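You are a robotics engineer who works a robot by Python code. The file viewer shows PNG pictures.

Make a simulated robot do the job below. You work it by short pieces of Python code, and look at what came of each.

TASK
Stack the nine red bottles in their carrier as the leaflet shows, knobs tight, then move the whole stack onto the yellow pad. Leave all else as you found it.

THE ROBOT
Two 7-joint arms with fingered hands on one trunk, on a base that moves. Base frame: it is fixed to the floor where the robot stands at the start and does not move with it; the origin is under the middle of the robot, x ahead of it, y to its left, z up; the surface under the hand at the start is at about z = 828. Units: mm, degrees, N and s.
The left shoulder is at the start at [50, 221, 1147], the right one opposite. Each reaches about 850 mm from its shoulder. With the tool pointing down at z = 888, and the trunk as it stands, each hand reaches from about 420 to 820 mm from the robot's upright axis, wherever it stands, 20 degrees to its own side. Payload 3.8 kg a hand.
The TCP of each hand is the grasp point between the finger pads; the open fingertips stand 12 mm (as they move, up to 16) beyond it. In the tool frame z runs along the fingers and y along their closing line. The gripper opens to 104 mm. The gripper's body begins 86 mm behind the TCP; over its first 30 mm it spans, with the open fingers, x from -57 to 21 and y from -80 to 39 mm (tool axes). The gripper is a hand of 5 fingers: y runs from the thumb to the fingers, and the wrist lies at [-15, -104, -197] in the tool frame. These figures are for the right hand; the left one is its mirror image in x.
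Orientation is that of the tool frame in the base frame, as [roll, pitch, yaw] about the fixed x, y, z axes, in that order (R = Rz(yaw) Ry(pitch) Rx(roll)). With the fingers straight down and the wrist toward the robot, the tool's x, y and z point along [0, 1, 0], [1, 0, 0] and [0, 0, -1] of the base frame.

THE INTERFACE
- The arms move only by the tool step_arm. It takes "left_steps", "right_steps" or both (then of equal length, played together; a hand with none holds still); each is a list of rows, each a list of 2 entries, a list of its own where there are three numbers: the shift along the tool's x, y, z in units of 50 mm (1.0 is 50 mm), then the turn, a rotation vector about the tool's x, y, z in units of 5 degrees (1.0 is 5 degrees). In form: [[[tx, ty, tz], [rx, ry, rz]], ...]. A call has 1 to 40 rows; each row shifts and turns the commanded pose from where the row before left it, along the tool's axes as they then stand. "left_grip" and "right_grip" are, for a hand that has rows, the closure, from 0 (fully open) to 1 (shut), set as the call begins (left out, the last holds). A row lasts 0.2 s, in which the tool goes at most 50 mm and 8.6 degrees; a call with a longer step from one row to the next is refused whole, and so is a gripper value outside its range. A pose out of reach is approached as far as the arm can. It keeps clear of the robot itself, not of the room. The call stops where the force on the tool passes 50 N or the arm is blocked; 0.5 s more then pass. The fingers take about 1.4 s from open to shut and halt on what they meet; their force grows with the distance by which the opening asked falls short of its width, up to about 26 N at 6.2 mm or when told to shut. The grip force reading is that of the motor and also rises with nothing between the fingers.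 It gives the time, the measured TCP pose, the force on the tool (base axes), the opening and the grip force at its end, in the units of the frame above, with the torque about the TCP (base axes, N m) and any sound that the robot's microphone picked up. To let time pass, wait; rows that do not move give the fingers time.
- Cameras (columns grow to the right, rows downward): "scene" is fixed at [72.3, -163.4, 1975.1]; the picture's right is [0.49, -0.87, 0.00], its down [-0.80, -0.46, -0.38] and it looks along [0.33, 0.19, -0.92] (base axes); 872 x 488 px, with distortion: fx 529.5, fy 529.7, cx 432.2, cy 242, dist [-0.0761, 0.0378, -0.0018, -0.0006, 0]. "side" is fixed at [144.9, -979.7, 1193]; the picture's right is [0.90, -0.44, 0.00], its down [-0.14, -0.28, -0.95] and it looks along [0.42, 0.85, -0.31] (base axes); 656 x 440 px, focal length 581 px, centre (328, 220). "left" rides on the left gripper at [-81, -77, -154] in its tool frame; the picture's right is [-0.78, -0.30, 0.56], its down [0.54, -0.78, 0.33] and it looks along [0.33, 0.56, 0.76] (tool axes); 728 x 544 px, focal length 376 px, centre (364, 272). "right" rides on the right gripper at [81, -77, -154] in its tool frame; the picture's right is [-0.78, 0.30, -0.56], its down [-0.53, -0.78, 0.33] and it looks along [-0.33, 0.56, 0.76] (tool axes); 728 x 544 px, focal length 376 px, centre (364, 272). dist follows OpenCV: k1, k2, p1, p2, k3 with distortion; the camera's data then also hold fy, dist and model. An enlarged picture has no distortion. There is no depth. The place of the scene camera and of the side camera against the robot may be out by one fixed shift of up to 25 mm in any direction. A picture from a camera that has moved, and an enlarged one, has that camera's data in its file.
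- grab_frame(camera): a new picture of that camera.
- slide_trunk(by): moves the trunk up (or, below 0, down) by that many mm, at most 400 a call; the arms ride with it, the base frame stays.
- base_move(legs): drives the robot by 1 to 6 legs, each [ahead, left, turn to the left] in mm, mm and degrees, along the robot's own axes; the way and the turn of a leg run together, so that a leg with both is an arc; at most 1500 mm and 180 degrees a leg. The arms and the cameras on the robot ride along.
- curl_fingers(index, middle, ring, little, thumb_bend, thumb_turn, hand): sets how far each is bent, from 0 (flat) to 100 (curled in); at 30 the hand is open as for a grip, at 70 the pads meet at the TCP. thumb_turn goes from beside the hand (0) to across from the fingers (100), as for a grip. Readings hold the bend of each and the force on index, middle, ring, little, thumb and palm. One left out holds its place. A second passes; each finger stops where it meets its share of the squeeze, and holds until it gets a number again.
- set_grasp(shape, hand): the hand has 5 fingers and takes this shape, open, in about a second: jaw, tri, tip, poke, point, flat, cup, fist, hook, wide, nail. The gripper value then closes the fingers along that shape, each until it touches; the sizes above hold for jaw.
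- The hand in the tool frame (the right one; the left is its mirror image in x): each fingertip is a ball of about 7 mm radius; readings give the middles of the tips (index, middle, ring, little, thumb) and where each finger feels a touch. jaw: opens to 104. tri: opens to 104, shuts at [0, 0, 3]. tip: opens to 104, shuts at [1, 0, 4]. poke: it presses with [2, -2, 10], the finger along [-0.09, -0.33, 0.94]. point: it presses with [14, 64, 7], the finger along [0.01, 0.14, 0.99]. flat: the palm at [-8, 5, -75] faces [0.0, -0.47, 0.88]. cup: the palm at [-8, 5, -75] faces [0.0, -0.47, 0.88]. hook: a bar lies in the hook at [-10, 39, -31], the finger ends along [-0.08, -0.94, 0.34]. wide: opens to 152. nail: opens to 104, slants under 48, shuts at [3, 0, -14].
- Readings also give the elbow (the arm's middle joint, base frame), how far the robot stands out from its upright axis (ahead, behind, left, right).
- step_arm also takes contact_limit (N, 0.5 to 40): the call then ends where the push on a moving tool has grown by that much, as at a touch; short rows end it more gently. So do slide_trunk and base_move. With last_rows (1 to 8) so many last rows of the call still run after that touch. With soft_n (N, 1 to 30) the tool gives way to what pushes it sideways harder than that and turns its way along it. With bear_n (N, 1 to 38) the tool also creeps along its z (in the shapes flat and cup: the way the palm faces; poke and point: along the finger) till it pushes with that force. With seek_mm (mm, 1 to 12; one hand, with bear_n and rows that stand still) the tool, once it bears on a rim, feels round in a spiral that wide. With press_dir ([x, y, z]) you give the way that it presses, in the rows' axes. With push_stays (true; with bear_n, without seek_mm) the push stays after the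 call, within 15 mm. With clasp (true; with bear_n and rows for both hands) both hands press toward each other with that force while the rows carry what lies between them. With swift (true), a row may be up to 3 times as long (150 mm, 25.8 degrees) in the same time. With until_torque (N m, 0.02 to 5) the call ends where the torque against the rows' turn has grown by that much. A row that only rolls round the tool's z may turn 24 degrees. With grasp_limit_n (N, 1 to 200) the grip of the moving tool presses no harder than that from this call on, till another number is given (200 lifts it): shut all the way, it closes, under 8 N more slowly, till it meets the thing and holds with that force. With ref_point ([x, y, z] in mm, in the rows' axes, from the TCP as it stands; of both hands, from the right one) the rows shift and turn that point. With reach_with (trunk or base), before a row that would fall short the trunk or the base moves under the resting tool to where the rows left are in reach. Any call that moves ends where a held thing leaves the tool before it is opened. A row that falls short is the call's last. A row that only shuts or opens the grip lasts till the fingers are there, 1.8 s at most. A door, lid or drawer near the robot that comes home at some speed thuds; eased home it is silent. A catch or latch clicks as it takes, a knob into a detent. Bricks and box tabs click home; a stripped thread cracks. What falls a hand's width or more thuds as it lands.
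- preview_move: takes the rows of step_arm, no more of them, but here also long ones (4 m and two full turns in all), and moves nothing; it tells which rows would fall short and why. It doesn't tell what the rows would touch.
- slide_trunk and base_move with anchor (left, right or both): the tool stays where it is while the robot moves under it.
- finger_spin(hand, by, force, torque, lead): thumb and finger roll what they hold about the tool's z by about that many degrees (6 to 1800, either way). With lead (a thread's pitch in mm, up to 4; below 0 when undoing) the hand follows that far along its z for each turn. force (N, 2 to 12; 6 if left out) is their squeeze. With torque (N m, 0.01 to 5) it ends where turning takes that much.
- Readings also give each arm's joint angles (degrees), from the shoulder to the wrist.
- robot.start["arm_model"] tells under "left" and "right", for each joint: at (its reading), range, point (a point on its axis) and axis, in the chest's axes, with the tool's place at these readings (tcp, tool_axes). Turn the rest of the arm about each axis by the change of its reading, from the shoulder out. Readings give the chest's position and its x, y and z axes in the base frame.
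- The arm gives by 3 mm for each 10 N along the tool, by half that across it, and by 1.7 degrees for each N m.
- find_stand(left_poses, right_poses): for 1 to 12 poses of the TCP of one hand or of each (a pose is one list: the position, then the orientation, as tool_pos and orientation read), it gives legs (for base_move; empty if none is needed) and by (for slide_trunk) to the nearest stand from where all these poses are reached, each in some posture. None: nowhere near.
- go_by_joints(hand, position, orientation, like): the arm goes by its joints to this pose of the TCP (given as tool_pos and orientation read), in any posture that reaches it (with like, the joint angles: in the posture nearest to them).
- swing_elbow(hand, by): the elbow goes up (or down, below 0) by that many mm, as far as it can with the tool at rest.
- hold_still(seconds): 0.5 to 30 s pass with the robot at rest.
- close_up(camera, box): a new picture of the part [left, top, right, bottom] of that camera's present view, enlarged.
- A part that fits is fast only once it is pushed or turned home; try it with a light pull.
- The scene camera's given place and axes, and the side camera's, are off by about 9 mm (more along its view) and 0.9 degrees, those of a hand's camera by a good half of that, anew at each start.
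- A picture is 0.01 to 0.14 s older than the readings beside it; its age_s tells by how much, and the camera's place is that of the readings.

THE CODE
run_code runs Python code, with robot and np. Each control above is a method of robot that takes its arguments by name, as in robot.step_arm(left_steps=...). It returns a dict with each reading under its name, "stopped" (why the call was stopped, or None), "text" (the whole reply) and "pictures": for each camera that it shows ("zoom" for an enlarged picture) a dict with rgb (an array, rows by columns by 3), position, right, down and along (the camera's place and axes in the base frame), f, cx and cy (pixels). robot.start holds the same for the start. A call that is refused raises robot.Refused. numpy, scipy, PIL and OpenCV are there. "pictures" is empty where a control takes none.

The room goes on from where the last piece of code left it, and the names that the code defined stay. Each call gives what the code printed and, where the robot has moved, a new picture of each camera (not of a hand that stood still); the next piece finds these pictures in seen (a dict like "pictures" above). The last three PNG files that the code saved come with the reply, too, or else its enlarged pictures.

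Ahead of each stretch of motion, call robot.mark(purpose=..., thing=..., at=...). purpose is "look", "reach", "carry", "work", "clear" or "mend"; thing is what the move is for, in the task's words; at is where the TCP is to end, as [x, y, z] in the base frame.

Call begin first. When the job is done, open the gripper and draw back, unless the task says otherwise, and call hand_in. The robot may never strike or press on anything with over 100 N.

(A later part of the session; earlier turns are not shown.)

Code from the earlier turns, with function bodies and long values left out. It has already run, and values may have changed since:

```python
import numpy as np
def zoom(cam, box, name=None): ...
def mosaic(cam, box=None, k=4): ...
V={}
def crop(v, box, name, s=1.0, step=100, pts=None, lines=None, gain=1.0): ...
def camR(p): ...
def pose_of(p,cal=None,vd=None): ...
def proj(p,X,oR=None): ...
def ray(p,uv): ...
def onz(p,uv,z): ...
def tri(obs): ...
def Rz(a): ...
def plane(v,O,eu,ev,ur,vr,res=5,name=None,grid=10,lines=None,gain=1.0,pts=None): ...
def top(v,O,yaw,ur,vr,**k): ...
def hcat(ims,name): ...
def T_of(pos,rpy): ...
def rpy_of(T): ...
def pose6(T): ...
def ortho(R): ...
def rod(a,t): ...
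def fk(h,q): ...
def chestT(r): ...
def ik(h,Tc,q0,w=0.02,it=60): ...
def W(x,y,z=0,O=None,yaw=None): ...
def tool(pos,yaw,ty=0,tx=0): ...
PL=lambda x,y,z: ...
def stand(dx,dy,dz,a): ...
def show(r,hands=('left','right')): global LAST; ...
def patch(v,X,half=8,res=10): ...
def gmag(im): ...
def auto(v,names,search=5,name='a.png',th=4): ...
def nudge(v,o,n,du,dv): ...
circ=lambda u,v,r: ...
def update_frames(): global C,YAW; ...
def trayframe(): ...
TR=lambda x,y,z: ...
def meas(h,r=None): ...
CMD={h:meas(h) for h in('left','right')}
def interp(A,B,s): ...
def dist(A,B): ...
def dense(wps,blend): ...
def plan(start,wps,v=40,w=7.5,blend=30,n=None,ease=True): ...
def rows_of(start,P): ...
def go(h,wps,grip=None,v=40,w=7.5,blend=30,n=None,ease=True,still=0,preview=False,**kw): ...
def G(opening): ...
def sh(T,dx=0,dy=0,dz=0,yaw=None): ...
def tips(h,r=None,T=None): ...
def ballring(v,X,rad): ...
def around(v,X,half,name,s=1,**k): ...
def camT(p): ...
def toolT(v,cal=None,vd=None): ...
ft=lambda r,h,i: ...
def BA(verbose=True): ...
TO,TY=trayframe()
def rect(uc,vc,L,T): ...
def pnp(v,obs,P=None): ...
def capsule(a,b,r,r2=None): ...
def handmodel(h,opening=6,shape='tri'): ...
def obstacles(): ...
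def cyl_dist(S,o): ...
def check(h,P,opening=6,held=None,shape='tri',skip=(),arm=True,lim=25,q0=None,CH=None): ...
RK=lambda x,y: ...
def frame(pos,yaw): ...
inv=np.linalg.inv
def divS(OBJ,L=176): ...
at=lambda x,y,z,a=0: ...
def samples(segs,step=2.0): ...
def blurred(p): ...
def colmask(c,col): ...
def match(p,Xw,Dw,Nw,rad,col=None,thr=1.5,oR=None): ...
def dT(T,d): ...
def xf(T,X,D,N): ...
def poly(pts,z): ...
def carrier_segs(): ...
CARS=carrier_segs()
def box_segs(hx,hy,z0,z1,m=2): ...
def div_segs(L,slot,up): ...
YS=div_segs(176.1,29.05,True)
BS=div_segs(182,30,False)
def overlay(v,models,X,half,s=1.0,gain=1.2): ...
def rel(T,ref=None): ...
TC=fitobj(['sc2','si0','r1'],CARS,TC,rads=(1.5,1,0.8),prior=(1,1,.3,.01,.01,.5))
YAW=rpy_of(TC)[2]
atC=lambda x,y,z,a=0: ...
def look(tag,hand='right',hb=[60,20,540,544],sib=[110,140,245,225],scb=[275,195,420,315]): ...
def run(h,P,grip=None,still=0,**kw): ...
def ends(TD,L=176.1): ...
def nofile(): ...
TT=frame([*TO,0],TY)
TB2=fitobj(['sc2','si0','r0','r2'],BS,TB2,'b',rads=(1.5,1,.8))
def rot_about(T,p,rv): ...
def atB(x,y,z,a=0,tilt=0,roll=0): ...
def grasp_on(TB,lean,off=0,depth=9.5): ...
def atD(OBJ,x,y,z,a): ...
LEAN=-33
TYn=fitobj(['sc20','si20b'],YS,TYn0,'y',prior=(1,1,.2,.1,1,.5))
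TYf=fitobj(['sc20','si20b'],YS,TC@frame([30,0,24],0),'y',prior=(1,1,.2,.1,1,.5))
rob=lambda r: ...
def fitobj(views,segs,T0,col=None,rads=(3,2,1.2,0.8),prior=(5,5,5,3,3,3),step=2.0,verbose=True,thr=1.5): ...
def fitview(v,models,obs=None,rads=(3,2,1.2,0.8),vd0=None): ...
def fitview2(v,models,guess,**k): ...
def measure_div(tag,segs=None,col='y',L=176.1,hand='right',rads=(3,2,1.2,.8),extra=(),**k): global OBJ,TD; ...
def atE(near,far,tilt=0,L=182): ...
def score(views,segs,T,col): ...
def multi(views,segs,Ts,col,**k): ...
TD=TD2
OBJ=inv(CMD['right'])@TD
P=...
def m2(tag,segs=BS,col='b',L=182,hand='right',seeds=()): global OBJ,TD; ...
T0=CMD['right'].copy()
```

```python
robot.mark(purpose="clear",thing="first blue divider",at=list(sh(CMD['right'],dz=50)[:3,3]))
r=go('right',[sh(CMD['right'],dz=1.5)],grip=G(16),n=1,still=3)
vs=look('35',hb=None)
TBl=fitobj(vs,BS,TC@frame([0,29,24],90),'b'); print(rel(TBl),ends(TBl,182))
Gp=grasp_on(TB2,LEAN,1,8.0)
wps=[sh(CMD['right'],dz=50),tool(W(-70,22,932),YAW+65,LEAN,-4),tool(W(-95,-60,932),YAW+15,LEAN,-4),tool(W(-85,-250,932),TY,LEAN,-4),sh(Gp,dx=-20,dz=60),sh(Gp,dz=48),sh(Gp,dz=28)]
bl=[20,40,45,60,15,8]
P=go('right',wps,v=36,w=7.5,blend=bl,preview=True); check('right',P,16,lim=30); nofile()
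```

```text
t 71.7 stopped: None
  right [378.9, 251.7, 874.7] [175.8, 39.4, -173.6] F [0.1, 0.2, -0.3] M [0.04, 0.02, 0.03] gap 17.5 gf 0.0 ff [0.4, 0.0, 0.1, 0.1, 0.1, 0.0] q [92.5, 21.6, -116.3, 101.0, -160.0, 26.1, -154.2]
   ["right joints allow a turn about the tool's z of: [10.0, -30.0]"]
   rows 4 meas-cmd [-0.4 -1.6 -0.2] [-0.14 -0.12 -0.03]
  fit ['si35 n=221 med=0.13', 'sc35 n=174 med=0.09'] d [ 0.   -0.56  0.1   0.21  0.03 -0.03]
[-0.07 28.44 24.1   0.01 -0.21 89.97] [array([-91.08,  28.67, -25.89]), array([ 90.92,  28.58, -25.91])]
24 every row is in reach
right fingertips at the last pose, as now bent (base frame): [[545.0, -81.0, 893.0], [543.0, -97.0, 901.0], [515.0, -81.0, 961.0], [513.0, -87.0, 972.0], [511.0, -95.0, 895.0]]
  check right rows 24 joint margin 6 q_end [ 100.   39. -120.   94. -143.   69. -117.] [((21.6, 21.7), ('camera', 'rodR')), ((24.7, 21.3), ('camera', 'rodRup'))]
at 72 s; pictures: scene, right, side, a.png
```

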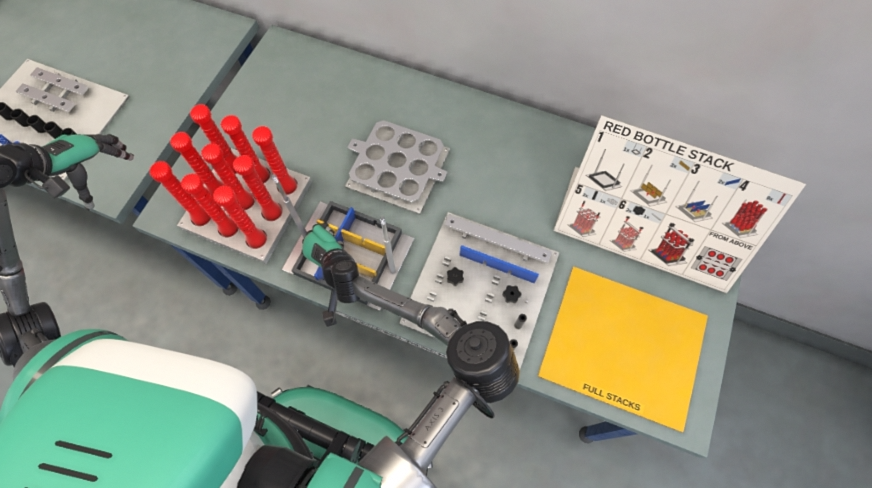

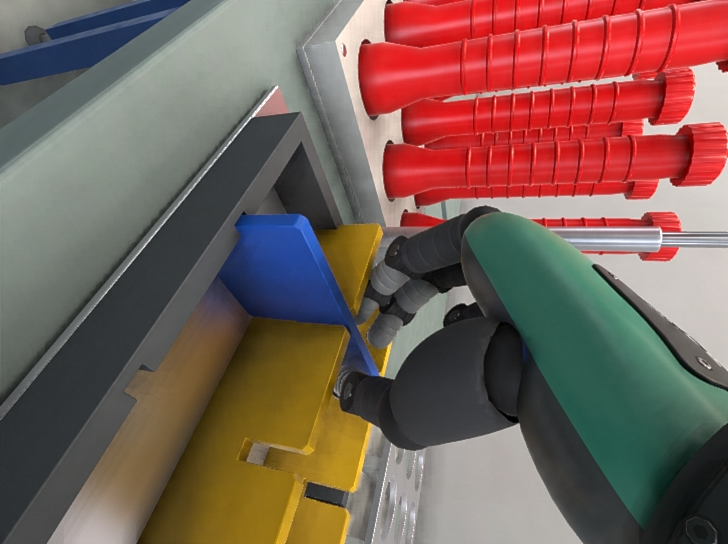

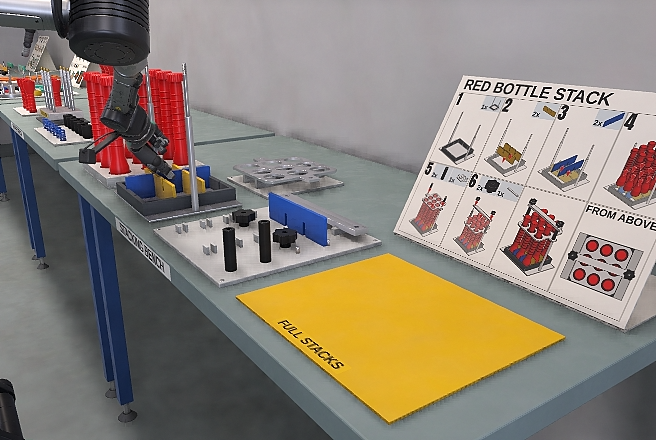

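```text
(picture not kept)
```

```python
wps=[sh(CMD['right'],dz=50),tool(W(-70,22,932),YAW+65,LEAN,-4),tool(W(-95,-60,932),YAW+15,LEAN,-4),tool(W(-85,-300,932),TY,LEAN,-4),sh(Gp,dx=-20,dy=-5,dz=60),sh(Gp,dz=48),sh(Gp,dz=28)]
robot.mark(purpose="reach",thing="second blue divider",at=list(Gp[:3,3]))
r=go('right',wps,v=36,w=7.5,blend=bl,still=1)
V['r36']=mosaic('right',[60,20,560,544],3); V['si36']=mosaic('side',[240,150,349,255],6); V['sc36']=mosaic('scene',[275,195,420,315],6); V['si36b']=mosaic('side',[110,140,245,225],6)
TB2=fitobj(['si36','sc2'],BS,TB2,'b',rads=(1.5,1,.8),prior=(1,1,.2,.1,.5,.5))
T=fitview2('r36',[(BS,TB2)],CMD['right'],obs=auto('r36',['barL','knob2'],name=None)); print(T[:3,3]-CMD['right'][:3,3],T[:3,3]-meas('right')[:3,3]); CMD['right']=T
tp=tips('right',T=T); print((tp-TB2[:3,3])@TB2[:3,:3])
vs=['sc36','si36b']; pr=(1,1,.2,.1,1,.5)
print(rel(fitobj(vs,CARS,TC,rads=(1.5,1,0.8),prior=(1,1,.1,.01,.01,.5))))
TYn=fitobj(vs,YS,TYn,'y',prior=pr); TYf=fitobj(vs,YS,TYf,'y',prior=pr); TBl=fitobj(vs,BS,TBl,'b',prior=pr); print(rel(TYn),rel(TYf),rel(TBl))
hcat([around('si36',T[:3,3],(130,130),None,s=3,lines=[ballring('si36',X,7) for X in tp[[0,1,4]]],gain=1.4,step=0),overlay('r36',[(BS,TB2)],T[:3,3]+[0,20,-20],(400,400))],'a.png');
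```

```text
t 77.1 stopped: None
  right [524.3, -91.0, 898.2] [175.9, 33.3, 98.3] F [0.3, -0.1, -0.1] M [0.0, -0.02, 0.05] gap 15.4 gf 0.2 ff [0.0, 0.0, 0.0, 0.1, 0.0, 0.0] q [101.9, 37.9, -123.0, 93.1, -141.8, 67.9, -115.3]
   ["right joints allow a turn about the tool's z of: [110.0, -40.0]"]
   rows 26 meas-cmd [-2.29 -1.12 -0.08] [-0.28 -0.13  0.23]
  fit ['si36 n=341 med=0.15', 'sc2 n=341 med=0.05'] d [ 0.04  0.05 -0.03  0.04 -0.    0.01]
  view r36 vd [-2.06  0.1  -1.49 -0.04  0.14 -0.03] n 320 med 0.13
  view r36 vd [-2.06  0.1  -1.48 -0.04  0.15 -0.03] n 321 med 0.13
[-1.19 -0.59  0.18] [1.1  0.54 0.25]
[[ 14.11   6.46  12.78]
 [ 14.06  -8.98  22.62]
 [-11.7   10.37  79.17]
 [-13.81   3.87  90.74]
 [-16.91  -2.59  16.41]]
  fit ['sc36 n=671 med=0.06', 'si36b n=506 med=0.09'] d [ 0.05  0.03 -0.02  0.    0.   -0.  ]
[ 0.05  0.02 -0.02  0.    0.   -0.  ]
  fit ['sc36 n=299 med=0.08', 'si36b n=227 med=0.13'] d [ 0.42  0.61 -0.    0.    0.07 -0.28]
  fit ['sc36 n=273 med=0.07', 'si36b n=183 med=0.11'] d [-0.63 -0.53  0.03 -0.    0.06  0.1 ]
  fit ['sc36 n=295 med=0.06', 'si36b n=241 med=0.12'] d [-0.03 -0.04 -0.   -0.02 -0.01  0.  ]
[-29.36   0.01  24.08   0.06  -0.06   0.07] [29.48 -0.07 24.07 -0.03 -0.08 -0.01] [-0.1  28.41 24.1  -0.   -0.18 89.97]
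at 77 s; pictures: scene, right, side, a.png
```

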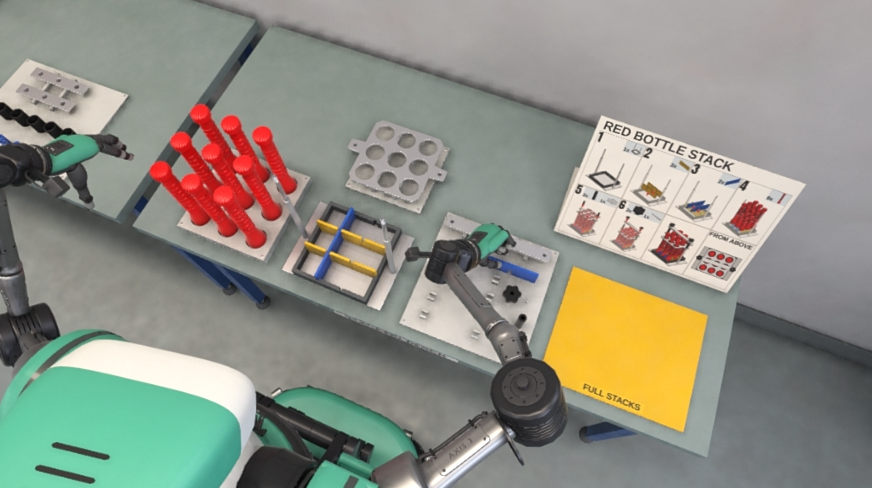

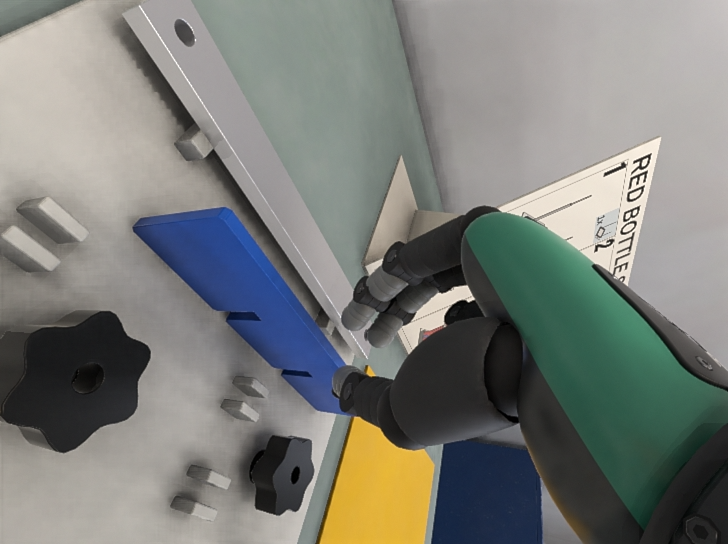

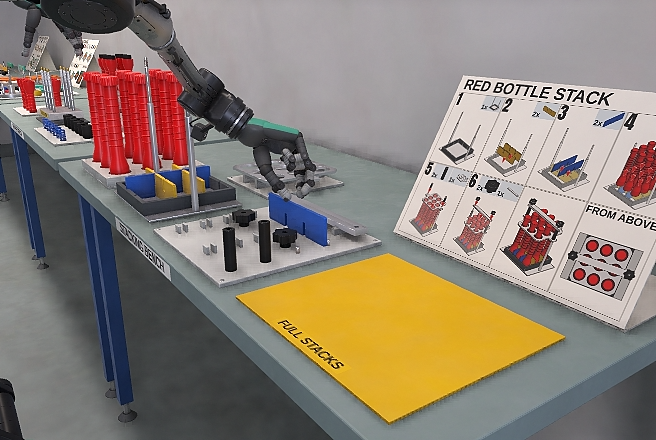

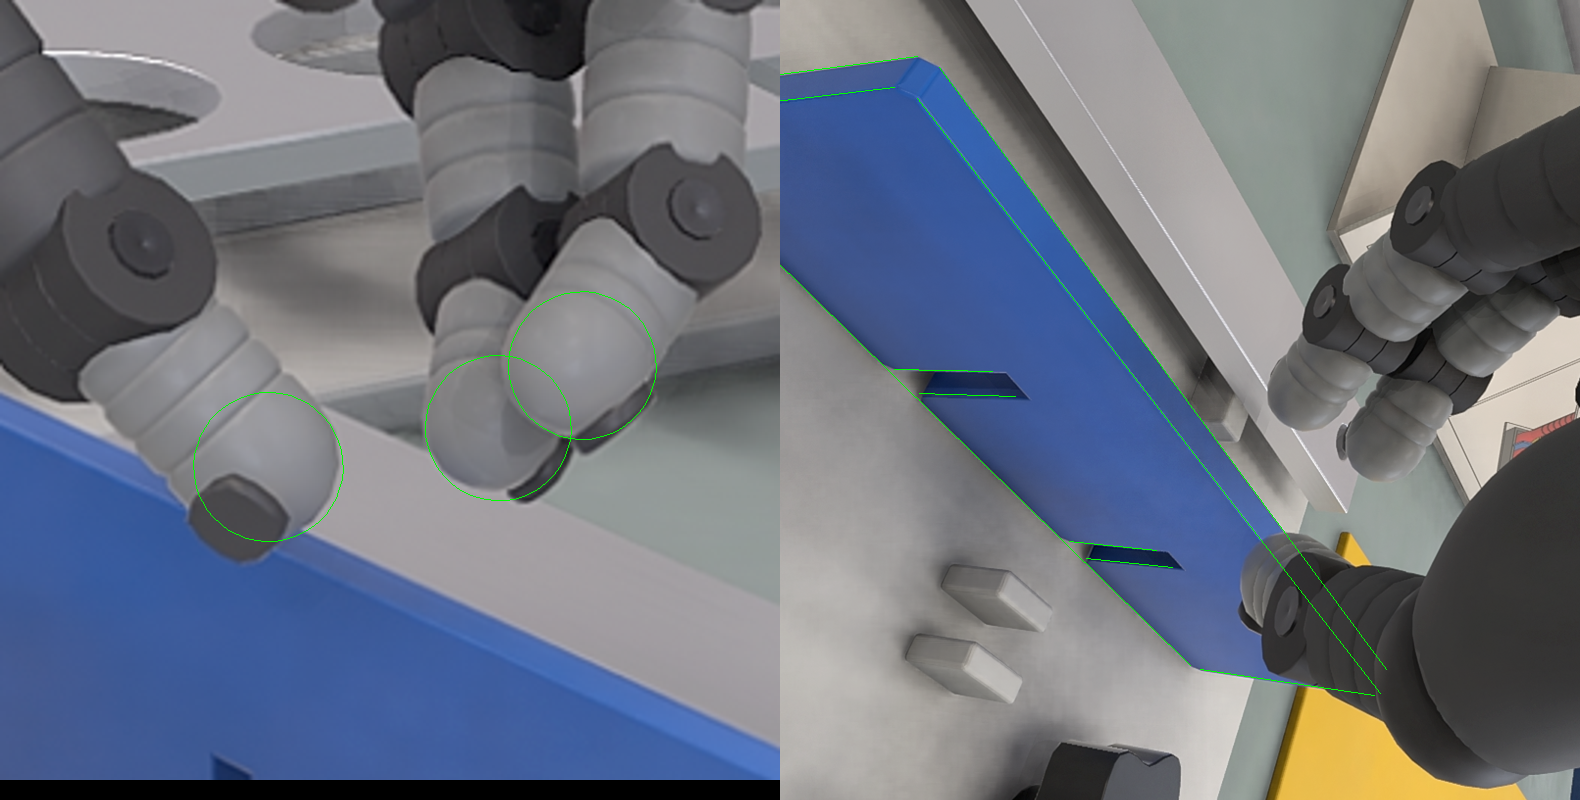

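```python
Gp=sh(grasp_on(TB2,LEAN,1.5,8.5),dx=0.4)
r=run('right',[sh(Gp,dz=25),sh(Gp,dz=19),sh(Gp,dz=12),sh(Gp,dz=6),sh(Gp,dz=2),Gp],contact_limit=3)
assert not r['stopped']
r=go('right',[],grip=1,still=6,grasp_limit_n=8); print(r['right_fingertips'])
V['r37']=mosaic('right',[60,20,460,544],3); V['si37']=mosaic('side',[240,160,349,255],6)
T=CMD['right'].copy(); T[:3,3]=(T[:3,3]*2+meas('right')[:3,3])/3; T[:3,:3]=meas('right')[:3,:3]; CMD['right']=T
V['r37']['vd']=np.r_[T[:3,3]-toolT('r37',vd=np.zeros(6))[:3,3],0,0,0]
TD=fitobj(['r37','si37'],BS,TB2,'b');print(rel(TD,TT)); OBJ=inv(T)@TD
print((tips('right',T=T)-TD[:3,3])@TD[:3,:3])
wps=[sh(CMD['right'],dz=72),atB(-70,-310,50,0),atB(-95,-190,48,3),atB(-100,-50,46,20),atB(-75,-18,46,70),atB(-25,-29,44,90),atB(0,-29,42,90),atB(0,-29,31,90)]
bl=[30,50,40,40,30,15,6]
P=go('right',wps,v=30,w=7,blend=bl,preview=True); check('right',P+[atB(0,-29,-26,90)],held=divS(OBJ,182),lim=30); nofile()
```

```text
t 78.8 stopped: None
  right [528.6, -88.7, 869.6] [176.0, 32.8, 98.3] F [-0.5, 0.5, -0.1] M [0.0, 0.0, -0.02] gap 15.4 gf 0.0 ff [0.1, 0.0, 0.0, 0.0, 0.0, 0.0] q [98.4, 36.1, -123.5, 89.9, -143.7, 65.8, -113.1]
   ["right joints allow a turn about the tool's z of: [100.0, -40.0]"]
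   rows 6 meas-cmd [ 1.64  0.57 -0.15]
t 80.6 stopped: None
  right [528.6, -88.5, 870.0] [176.0, 32.8, 98.3] F [0.1, -0.4, 0.2] M [-0.02, 0.02, 0.0] gap 0.2 gf 7.6 ff [3.6, 4.5, 0.1, 0.0, 8.1, 0.0] q [98.4, 36.1, -123.5, 89.9, -143.7, 65.8, -113.1]
   ["right joints allow a turn about the tool's z of: [100.0, -40.0]"]
   rows 6 meas-cmd [1.64 0.77 0.25] [0.2  0.03 0.17]
[[7.7, 8.6, 3.8], [-7.5, 7.2, 4.5], [-24.6, -7.1, -62.9], [-36.0, -6.6, -68.3], [-0.6, -8.3, 2.3]]
  fit ['r37 n=269 med=0.11', 'si37 n=295 med=0.12'] d [-0.29 -0.79  0.6   0.17 -0.23 -0.72]
[ 67.98 -21.95 878.85   0.17  -0.43  -0.72]
[[ 10.02   7.27 -15.97]
 [  8.94  -5.94  -8.36]
 [ -9.87  15.46  56.66]
 [ -9.57   8.85  67.41]
 [ -6.8    0.21 -11.06]]
29 every row is in reach
right fingertips at the last pose, as now bent (base frame): [[384.0, 204.0, 919.0], [397.0, 205.0, 927.0], [378.0, 184.0, 992.0], [385.0, 184.0, 1002.0], [393.0, 188.0, 923.0]]
  check right rows 30 joint margin 11 q_end [ 101.   27. -126.  102. -151.   14. -156.] [((16.3, 29.0), ('palm', 'rodR')), ((18.8, 28.0), ('palm', 'rodRup')), ((19.6, 19.7), ('held', 'rodR')), ((20.2, 29.0), ('wrist', 'rodR')), ((21.1, 1.7), ('camera', 'rodR')), ((22.7, 28.3), ('wrist', 'rodRup')), ((23.5, 2.0), ('camera', 'rodRup'))]
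at 81 s; pictures: scene, right, side, a.png
```

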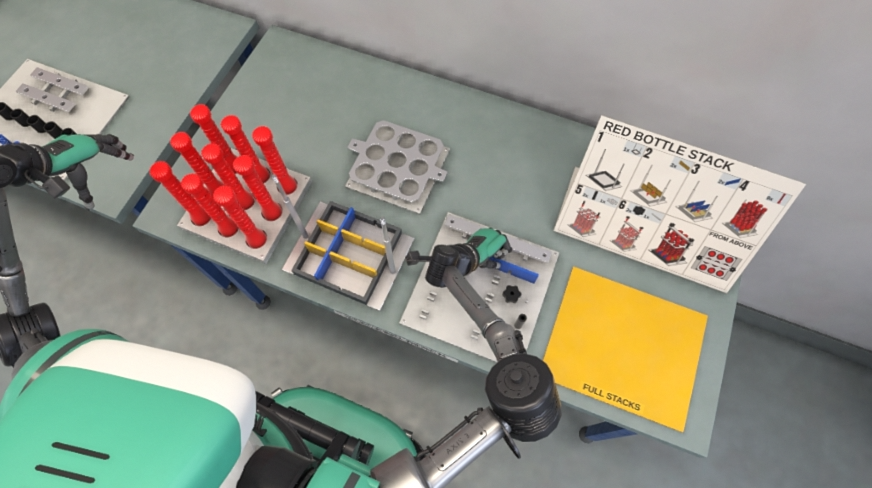

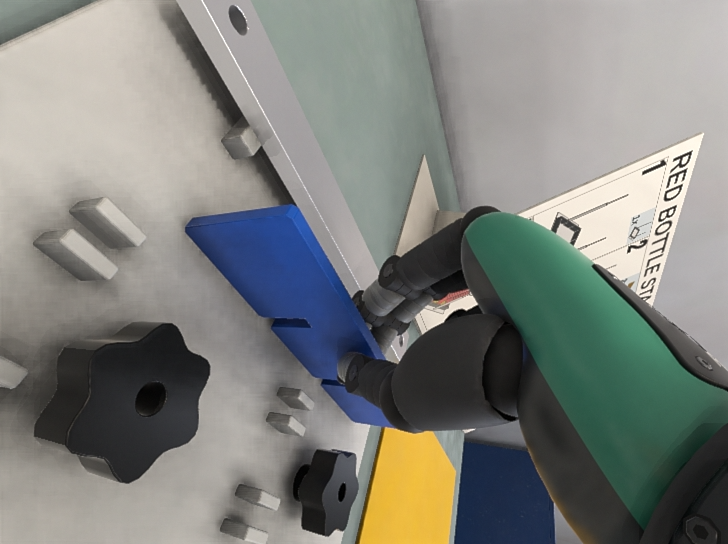

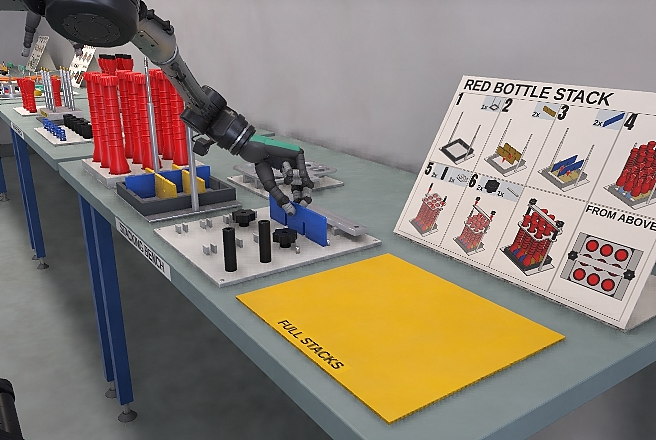

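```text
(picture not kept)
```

```python
wps=[sh(CMD['right'],dz=88),atB(-70,-310,64,0),atB(-95,-190,52,3),atB(-100,-50,46,20),atB(-75,-18,46,70),atB(-25,-29,44,90),atB(0,-29,42,90),atB(0,-29,31,90)]
robot.mark(purpose="carry",thing="second blue divider",at=list(atB(0,-29,-26,90)[:3,3]))
r=go('right',wps,v=30,w=7,blend=bl,still=2); print(r['right_fingertips'],r['right_elbow'])
def m3(tag,segs=BS,col='b',L=182,hand='right',extra=(),rads=(5,3,2,1.2,.8)):
    """held thing from scene and side cameras, hand place from its own camera"""
    global TD,OBJ
    vs=look(tag,hand,hb=[60,20,560,544])
    T=fitview2(vs[0],[(CARS,TC)]+list(extra),CMD[hand]); print('  tool-cmd',T[:3,3]-CMD[hand][:3,3]); CMD[hand]=T
    TD=fitobj(vs,segs,T@OBJ,col,rads=rads); print('  all   ',rel(TD),ends(TD,L))
    TD=fitobj(vs[1:],segs,TD,col,rads=(1.5,1,.8),prior=(1,1,1,.5,.5,.5)); OBJ=inv(T)@TD; print('  fixed ',rel(TD),ends(TD,L))
    hcat([overlay(vs[1],[(CARS,TC),(segs,TD)],TD[:3,3]+[0,0,-25],(280,170),1.6),overlay(vs[2],[(CARS,TC),(segs,TD)],TD[:3,3]+[0,0,-25],(280,260),1.3)],'b.png')
EX=[(YS,TYn),(YS,TYf),(BS,TBl)]
m3('38',extra=EX)
```

```text
t 87.0 stopped: None
  right [389.3, 195.7, 926.5] [176.4, 33.0, -171.7] F [-0.5, 0.5, -0.2] M [0.02, -0.02, -0.02] gap 0.1 gf 7.0 ff [3.9, 3.5, 0.1, 0.0, 7.5, 0.0] q [114.2, 24.9, -131.2, 106.5, -144.4, 11.2, -152.2]
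   ["right joints allow a turn about the tool's z of: [30.0, -20.0]"]
   rows 31 meas-cmd [1.26 0.06 1.24] [ 0.07  0.05 -0.02]
[[7.7, 8.6, 3.8], [-9.3, 7.3, 3.4], [-24.8, -4.0, -66.4], [-37.7, -5.5, -70.9], [-0.6, -8.3, 2.3]] [235.5, -191.6, 1280.2]
  view r38 vd [ 0.37  0.83 -0.17  0.01 -0.15 -0.11] n 1059 med 0.10
  view r38 vd [ 0.38  0.83 -0.17  0.01 -0.15 -0.11] n 1058 med 0.10
  tool-cmd [1.49 1.52 0.86]
  fit ['r38 n=281 med=0.07', 'si38 n=299 med=0.14', 'sc38 n=231 med=0.10'] d [ 0.9   0.55 -0.96  1.99  0.75 -1.16]
  all    [  2.63 -27.26  80.9    0.55  -2.15  88.77] [array([-88.78, -23.46,  31.8 ]), array([ 93.17, -27.29,  30.07])]
  fit ['si38 n=299 med=0.14', 'sc38 n=230 med=0.08'] d [ 0.07  0.03  0.01 -0.07  0.04  0.02]
  fixed  [  2.71 -27.24  80.91   0.59  -2.09  88.79] [array([-88.75, -23.53,  31.88]), array([ 93.21, -27.29,  30.01])]
at 87 s; pictures: scene, right, side, b.png
```

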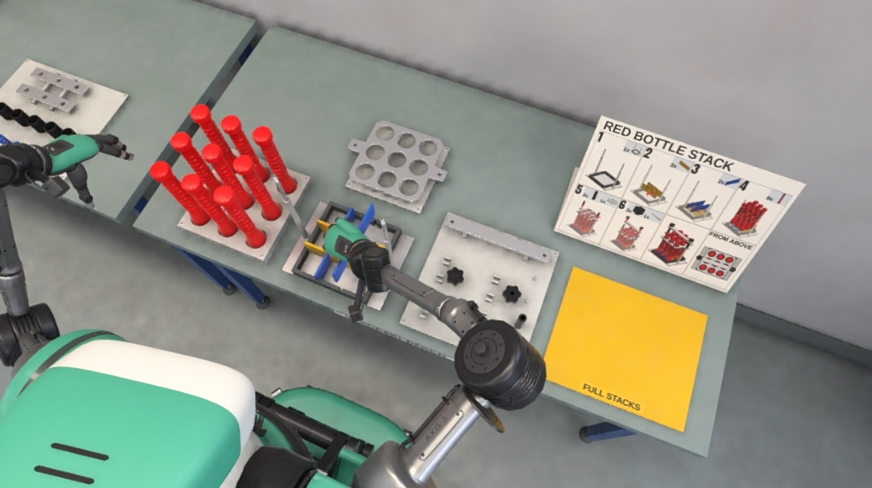

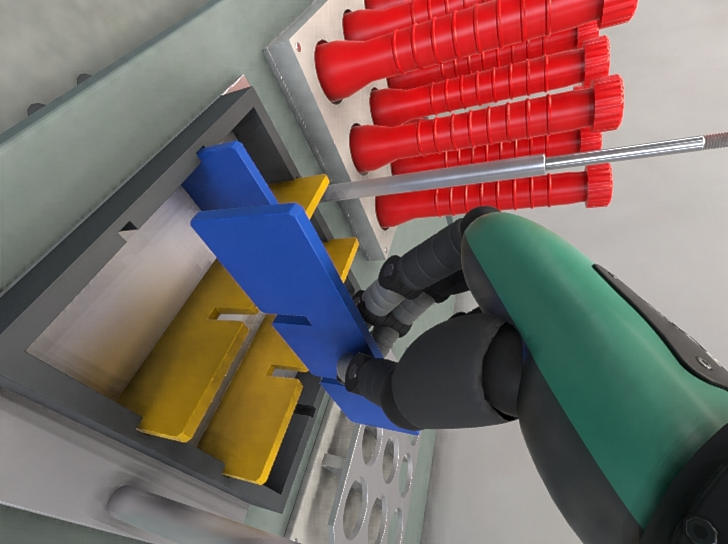

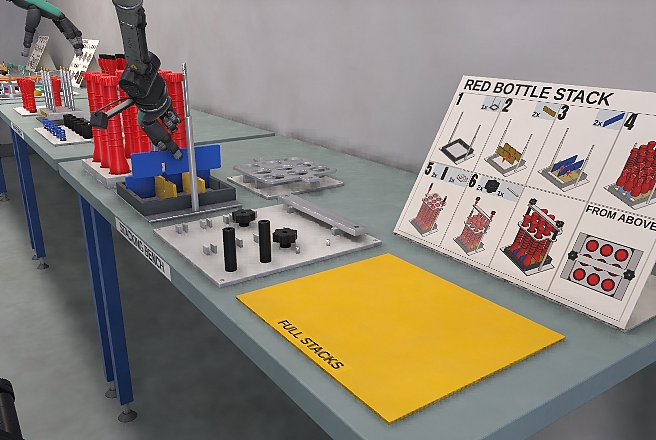

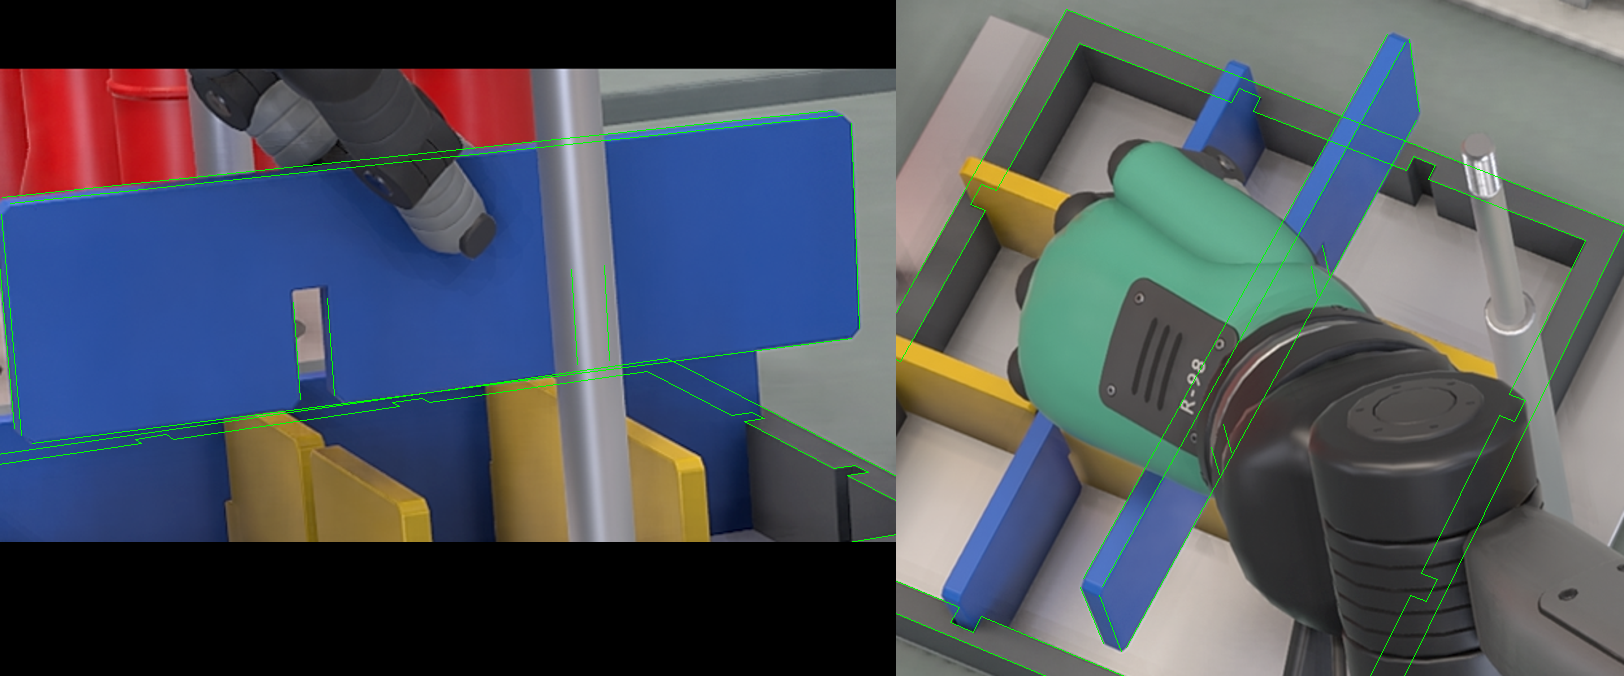

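```python
robot.mark(purpose="work",thing="second blue divider",at=list(atB(0,-29,-26,90)[:3,3]))
P=[interp(CMD['right'],atB(0,-29.05,29,90),0.6),atB(0,-29.05,29,90)]+[atB(0,-29.05,z,90) for z in(27,23,18,13,8,4.5,2.5)]
check('right',P+[atB(0,-29,-26,90)],lim=30)
r=run('right',P,still=2,contact_limit=3.5)
m3('39',extra=EX,rads=(3,2,1.2,.8))
```

```text
check right rows 10 joint margin 14 q_end [ 103.   25. -128.  102. -150.   14. -156.] [((18.9, 8.7), ('palm', 'rodR')), ((20.2, 0.0), ('palm', 'rodRup')), ((21.5, 9.0), ('wrist', 'rodR')), ((23.0, 0.0), ('wrist', 'rodRup'))]
t 89.5 stopped: None
  right [386.6, 194.0, 897.2] [179.0, 33.6, -169.2] F [0.9, -0.9, -0.4] M [-0.01, -0.03, 0.04] gap 0.1 gf 7.8 ff [4.0, 3.6, 0.0, 0.0, 7.5, 0.0] q [109.7, 24.5, -130.7, 105.1, -148.0, 13.2, -153.5]
   ["right joints allow a turn about the tool's z of: [20.0, -20.0]"]
   rows 11 meas-cmd [-0.62 -0.69 -0.45]
  view r39 vd [ 0.74  0.86  0.3   0.06 -0.08 -0.08] n 1227 med 0.11
  view r39 vd [ 0.75  0.86  0.31  0.06 -0.07 -0.08] n 1229 med 0.11
  tool-cmd [ 0.26 -0.49 -0.43]
  fit ['r39 n=232 med=0.06', 'si39 n=278 med=0.12', 'sc39 n=222 med=0.09'] d [-0.16  0.04 -0.01  0.04 -0.07  0.09]
  all    [ -0.01 -29.51  52.08  -0.44   0.04  89.87] [array([-90.62, -29.34,   1.38]), array([ 91.37, -29.75,   2.77])]
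  fit ['si39 n=277 med=0.12', 'sc39 n=223 med=0.09'] d [ 0.01  0.01  0.01 -0.02  0.03  0.01]
  fixed  [  0.01 -29.5   52.09  -0.41   0.05  89.89] [array([-90.64, -29.36,   1.45]), array([ 91.36, -29.73,   2.73])]
at 90 s; pictures: scene, right, side, b.png
```

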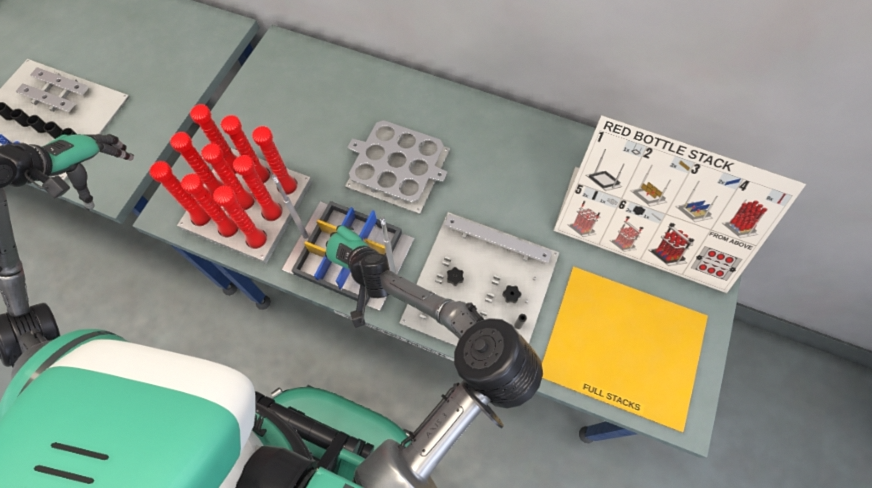

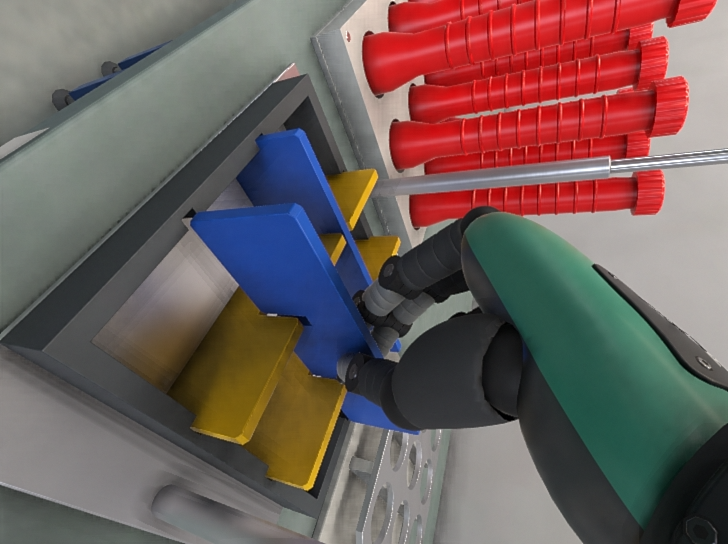

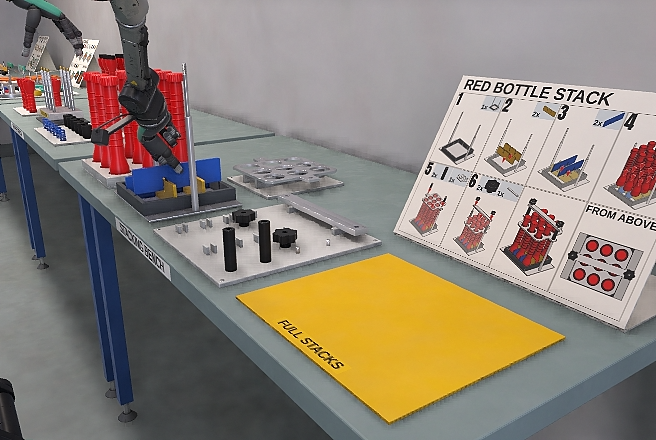

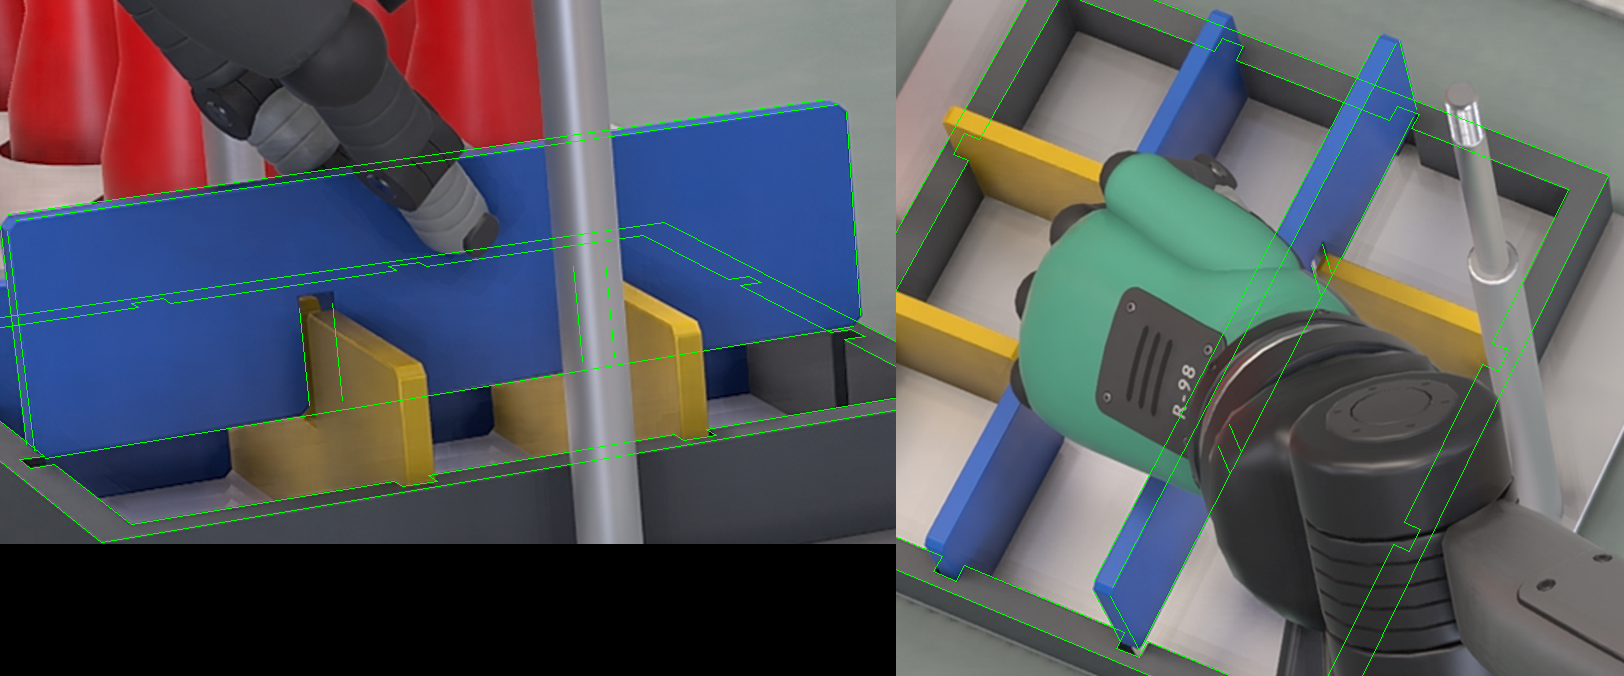

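```python
T0=CMD['right'].copy()
r=run('right',[sh(T0,dx=-0.2,dy=0.5,dz=-0.8),sh(T0,dx=-0.2,dy=0.55,dz=-2.2),sh(T0,dx=-0.2,dy=0.55,dz=-4),sh(T0,dx=-0.2,dy=0.55,dz=-6.5)],still=1,contact_limit=3.5)
m2('40')
```

```text
t 90.7 stopped: None
  right [386.8, 194.7, 892.0] [179.0, 33.7, -169.2] F [0.5, -0.2, -0.6] M [0.02, 0.01, -0.02] gap 0.1 gf 8.6 ff [3.7, 3.6, 0.0, 0.0, 7.3, 0.1] q [108.4, 24.3, -130.2, 104.4, -148.7, 13.4, -153.6]
   ["right joints allow a turn about the tool's z of: [20.0, -20.0]"]
   rows 5 meas-cmd [-0.41 -0.02  1.28]
  scores [np.int64(475), np.int64(474)]
  fitted [  0.24 -28.08  46.75  -0.35   0.51  89.98] [array([-90.45, -28.5 ,  -3.81]), array([ 91.55, -28.56,  -2.69])]
at 91 s; pictures: scene, right, side, b.png
```

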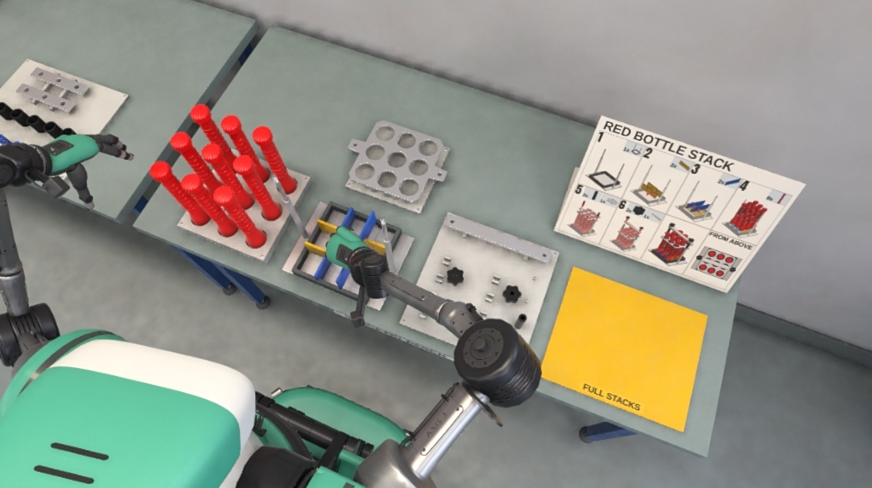

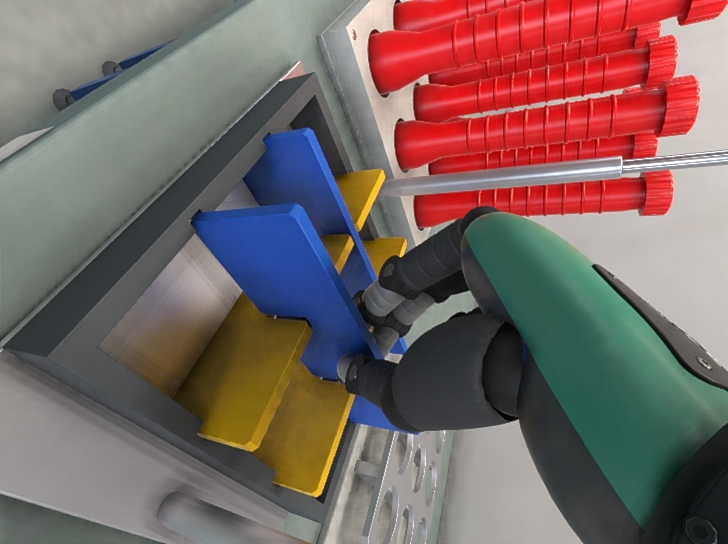

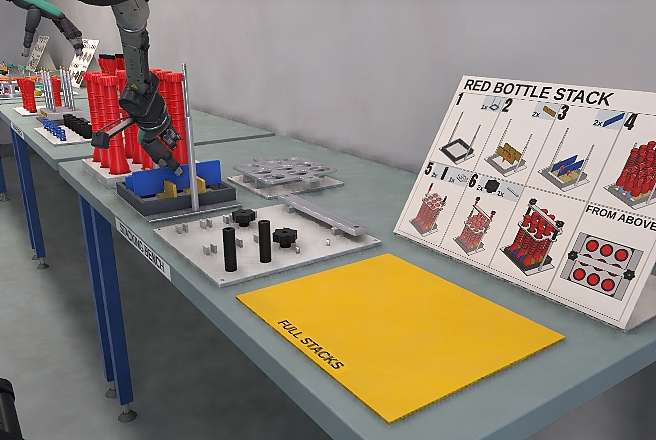

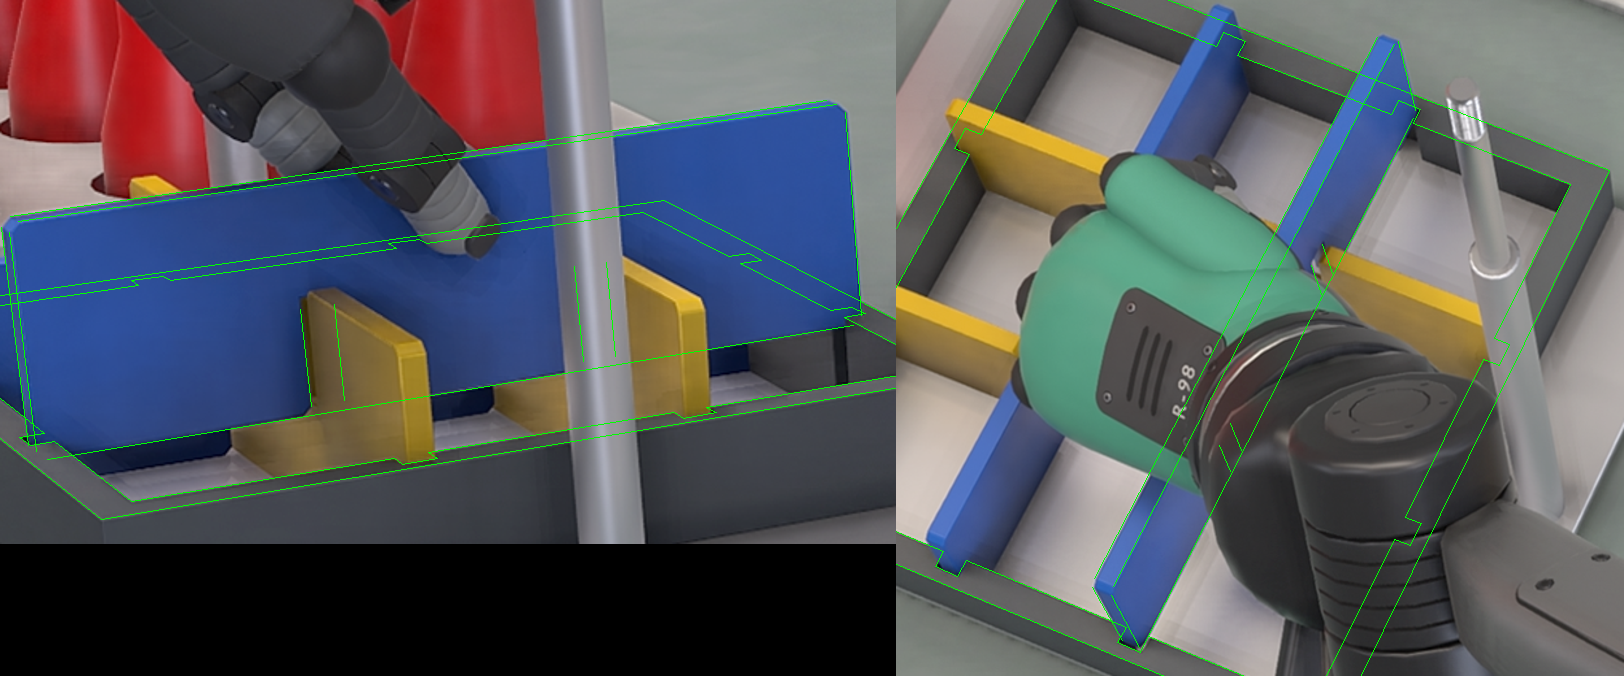

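```python
T0=CMD['right'].copy()
r=run('right',[sh(T0,dx=-0.3*s,dy=-0.7*s,dz=-d) for d,s in((3,.5),(8,1),(13,1),(17,1),(20,1),(22,1),(23.5,1))],still=1,contact_limit=3.5)
m2('41',seeds=[TC@frame([0,-29,z],90) for z in (24,28)])
if rel(TD)[2]<32:
    robot.mark(purpose="clear",thing="second blue divider",at=list(sh(CMD['right'],dz=50)[:3,3]))
    r=go('right',[sh(CMD['right'],dz=1.0)],grip=G(16),n=1,still=2)
    vs=look('42',hb=None); TBr=fitobj(vs,BS,TC@frame([0,-29,24],90),'b'); print(rel(TBr),ends(TBr,182))
```

```text
t 92.9 stopped: stopped in row 8 (right hand): the force on the tool changed by as much as was asked; the commanded pose now lies on the row's line, as far along as the tool got
  right [387.8, 194.4, 869.1] [178.9, 33.6, -169.4] F [1.2, -0.7, 0.7] M [0.03, 0.08, -0.04] gap 0.1 gf 7.6 ff [7.3, 3.3, 0.1, 0.0, 7.6, 0.0] q [103.7, 24.8, -128.7, 102.5, -151.7, 13.9, -154.0]
   ["right joints allow a turn about the tool's z of: [20.0, -20.0]", "stopped in row 8 (right hand): the force on the tool changed by as much as was asked; the commanded pose now lies on the row's line, as far along as the tool got"]
   rows 8 meas-cmd [0.8  0.41 1.88]
  scores [np.int64(344), np.int64(131), np.int64(341), np.int64(346)]
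  fitted [  0.33 -29.09  24.8    0.46   0.5   90.03] [array([-91.07, -29.57, -24.47]), array([ 90.92, -29.49, -25.92])]
t 94.8 stopped: None
  right [388.7, 195.2, 870.5] [178.9, 33.6, -169.5] F [1.7, 0.3, 1.8] M [0.04, 0.08, -0.01] gap 14.5 gf 0.0 ff [2.3, 0.0, 0.0, 0.1, 0.0, 0.1] q [103.9, 24.7, -128.7, 102.5, -151.6, 13.9, -154.0]
   ["right joints allow a turn about the tool's z of: [20.0, -20.0]"]
   rows 3 meas-cmd [0.9 0.8 0.4] [ 0.  -0.  -0.1]
  fit ['si42 n=181 med=0.07', 'sc42 n=178 med=0.08'] d [ 0.01 -0.5   0.1   0.    0.01 -0.03]
[ -0.05 -29.5   24.1    0.01  -0.    89.97] [array([-91.07, -29.45, -25.88]), array([ 90.93, -29.55, -25.92])]
at 95 s; pictures: scene, right, side, b.png
```

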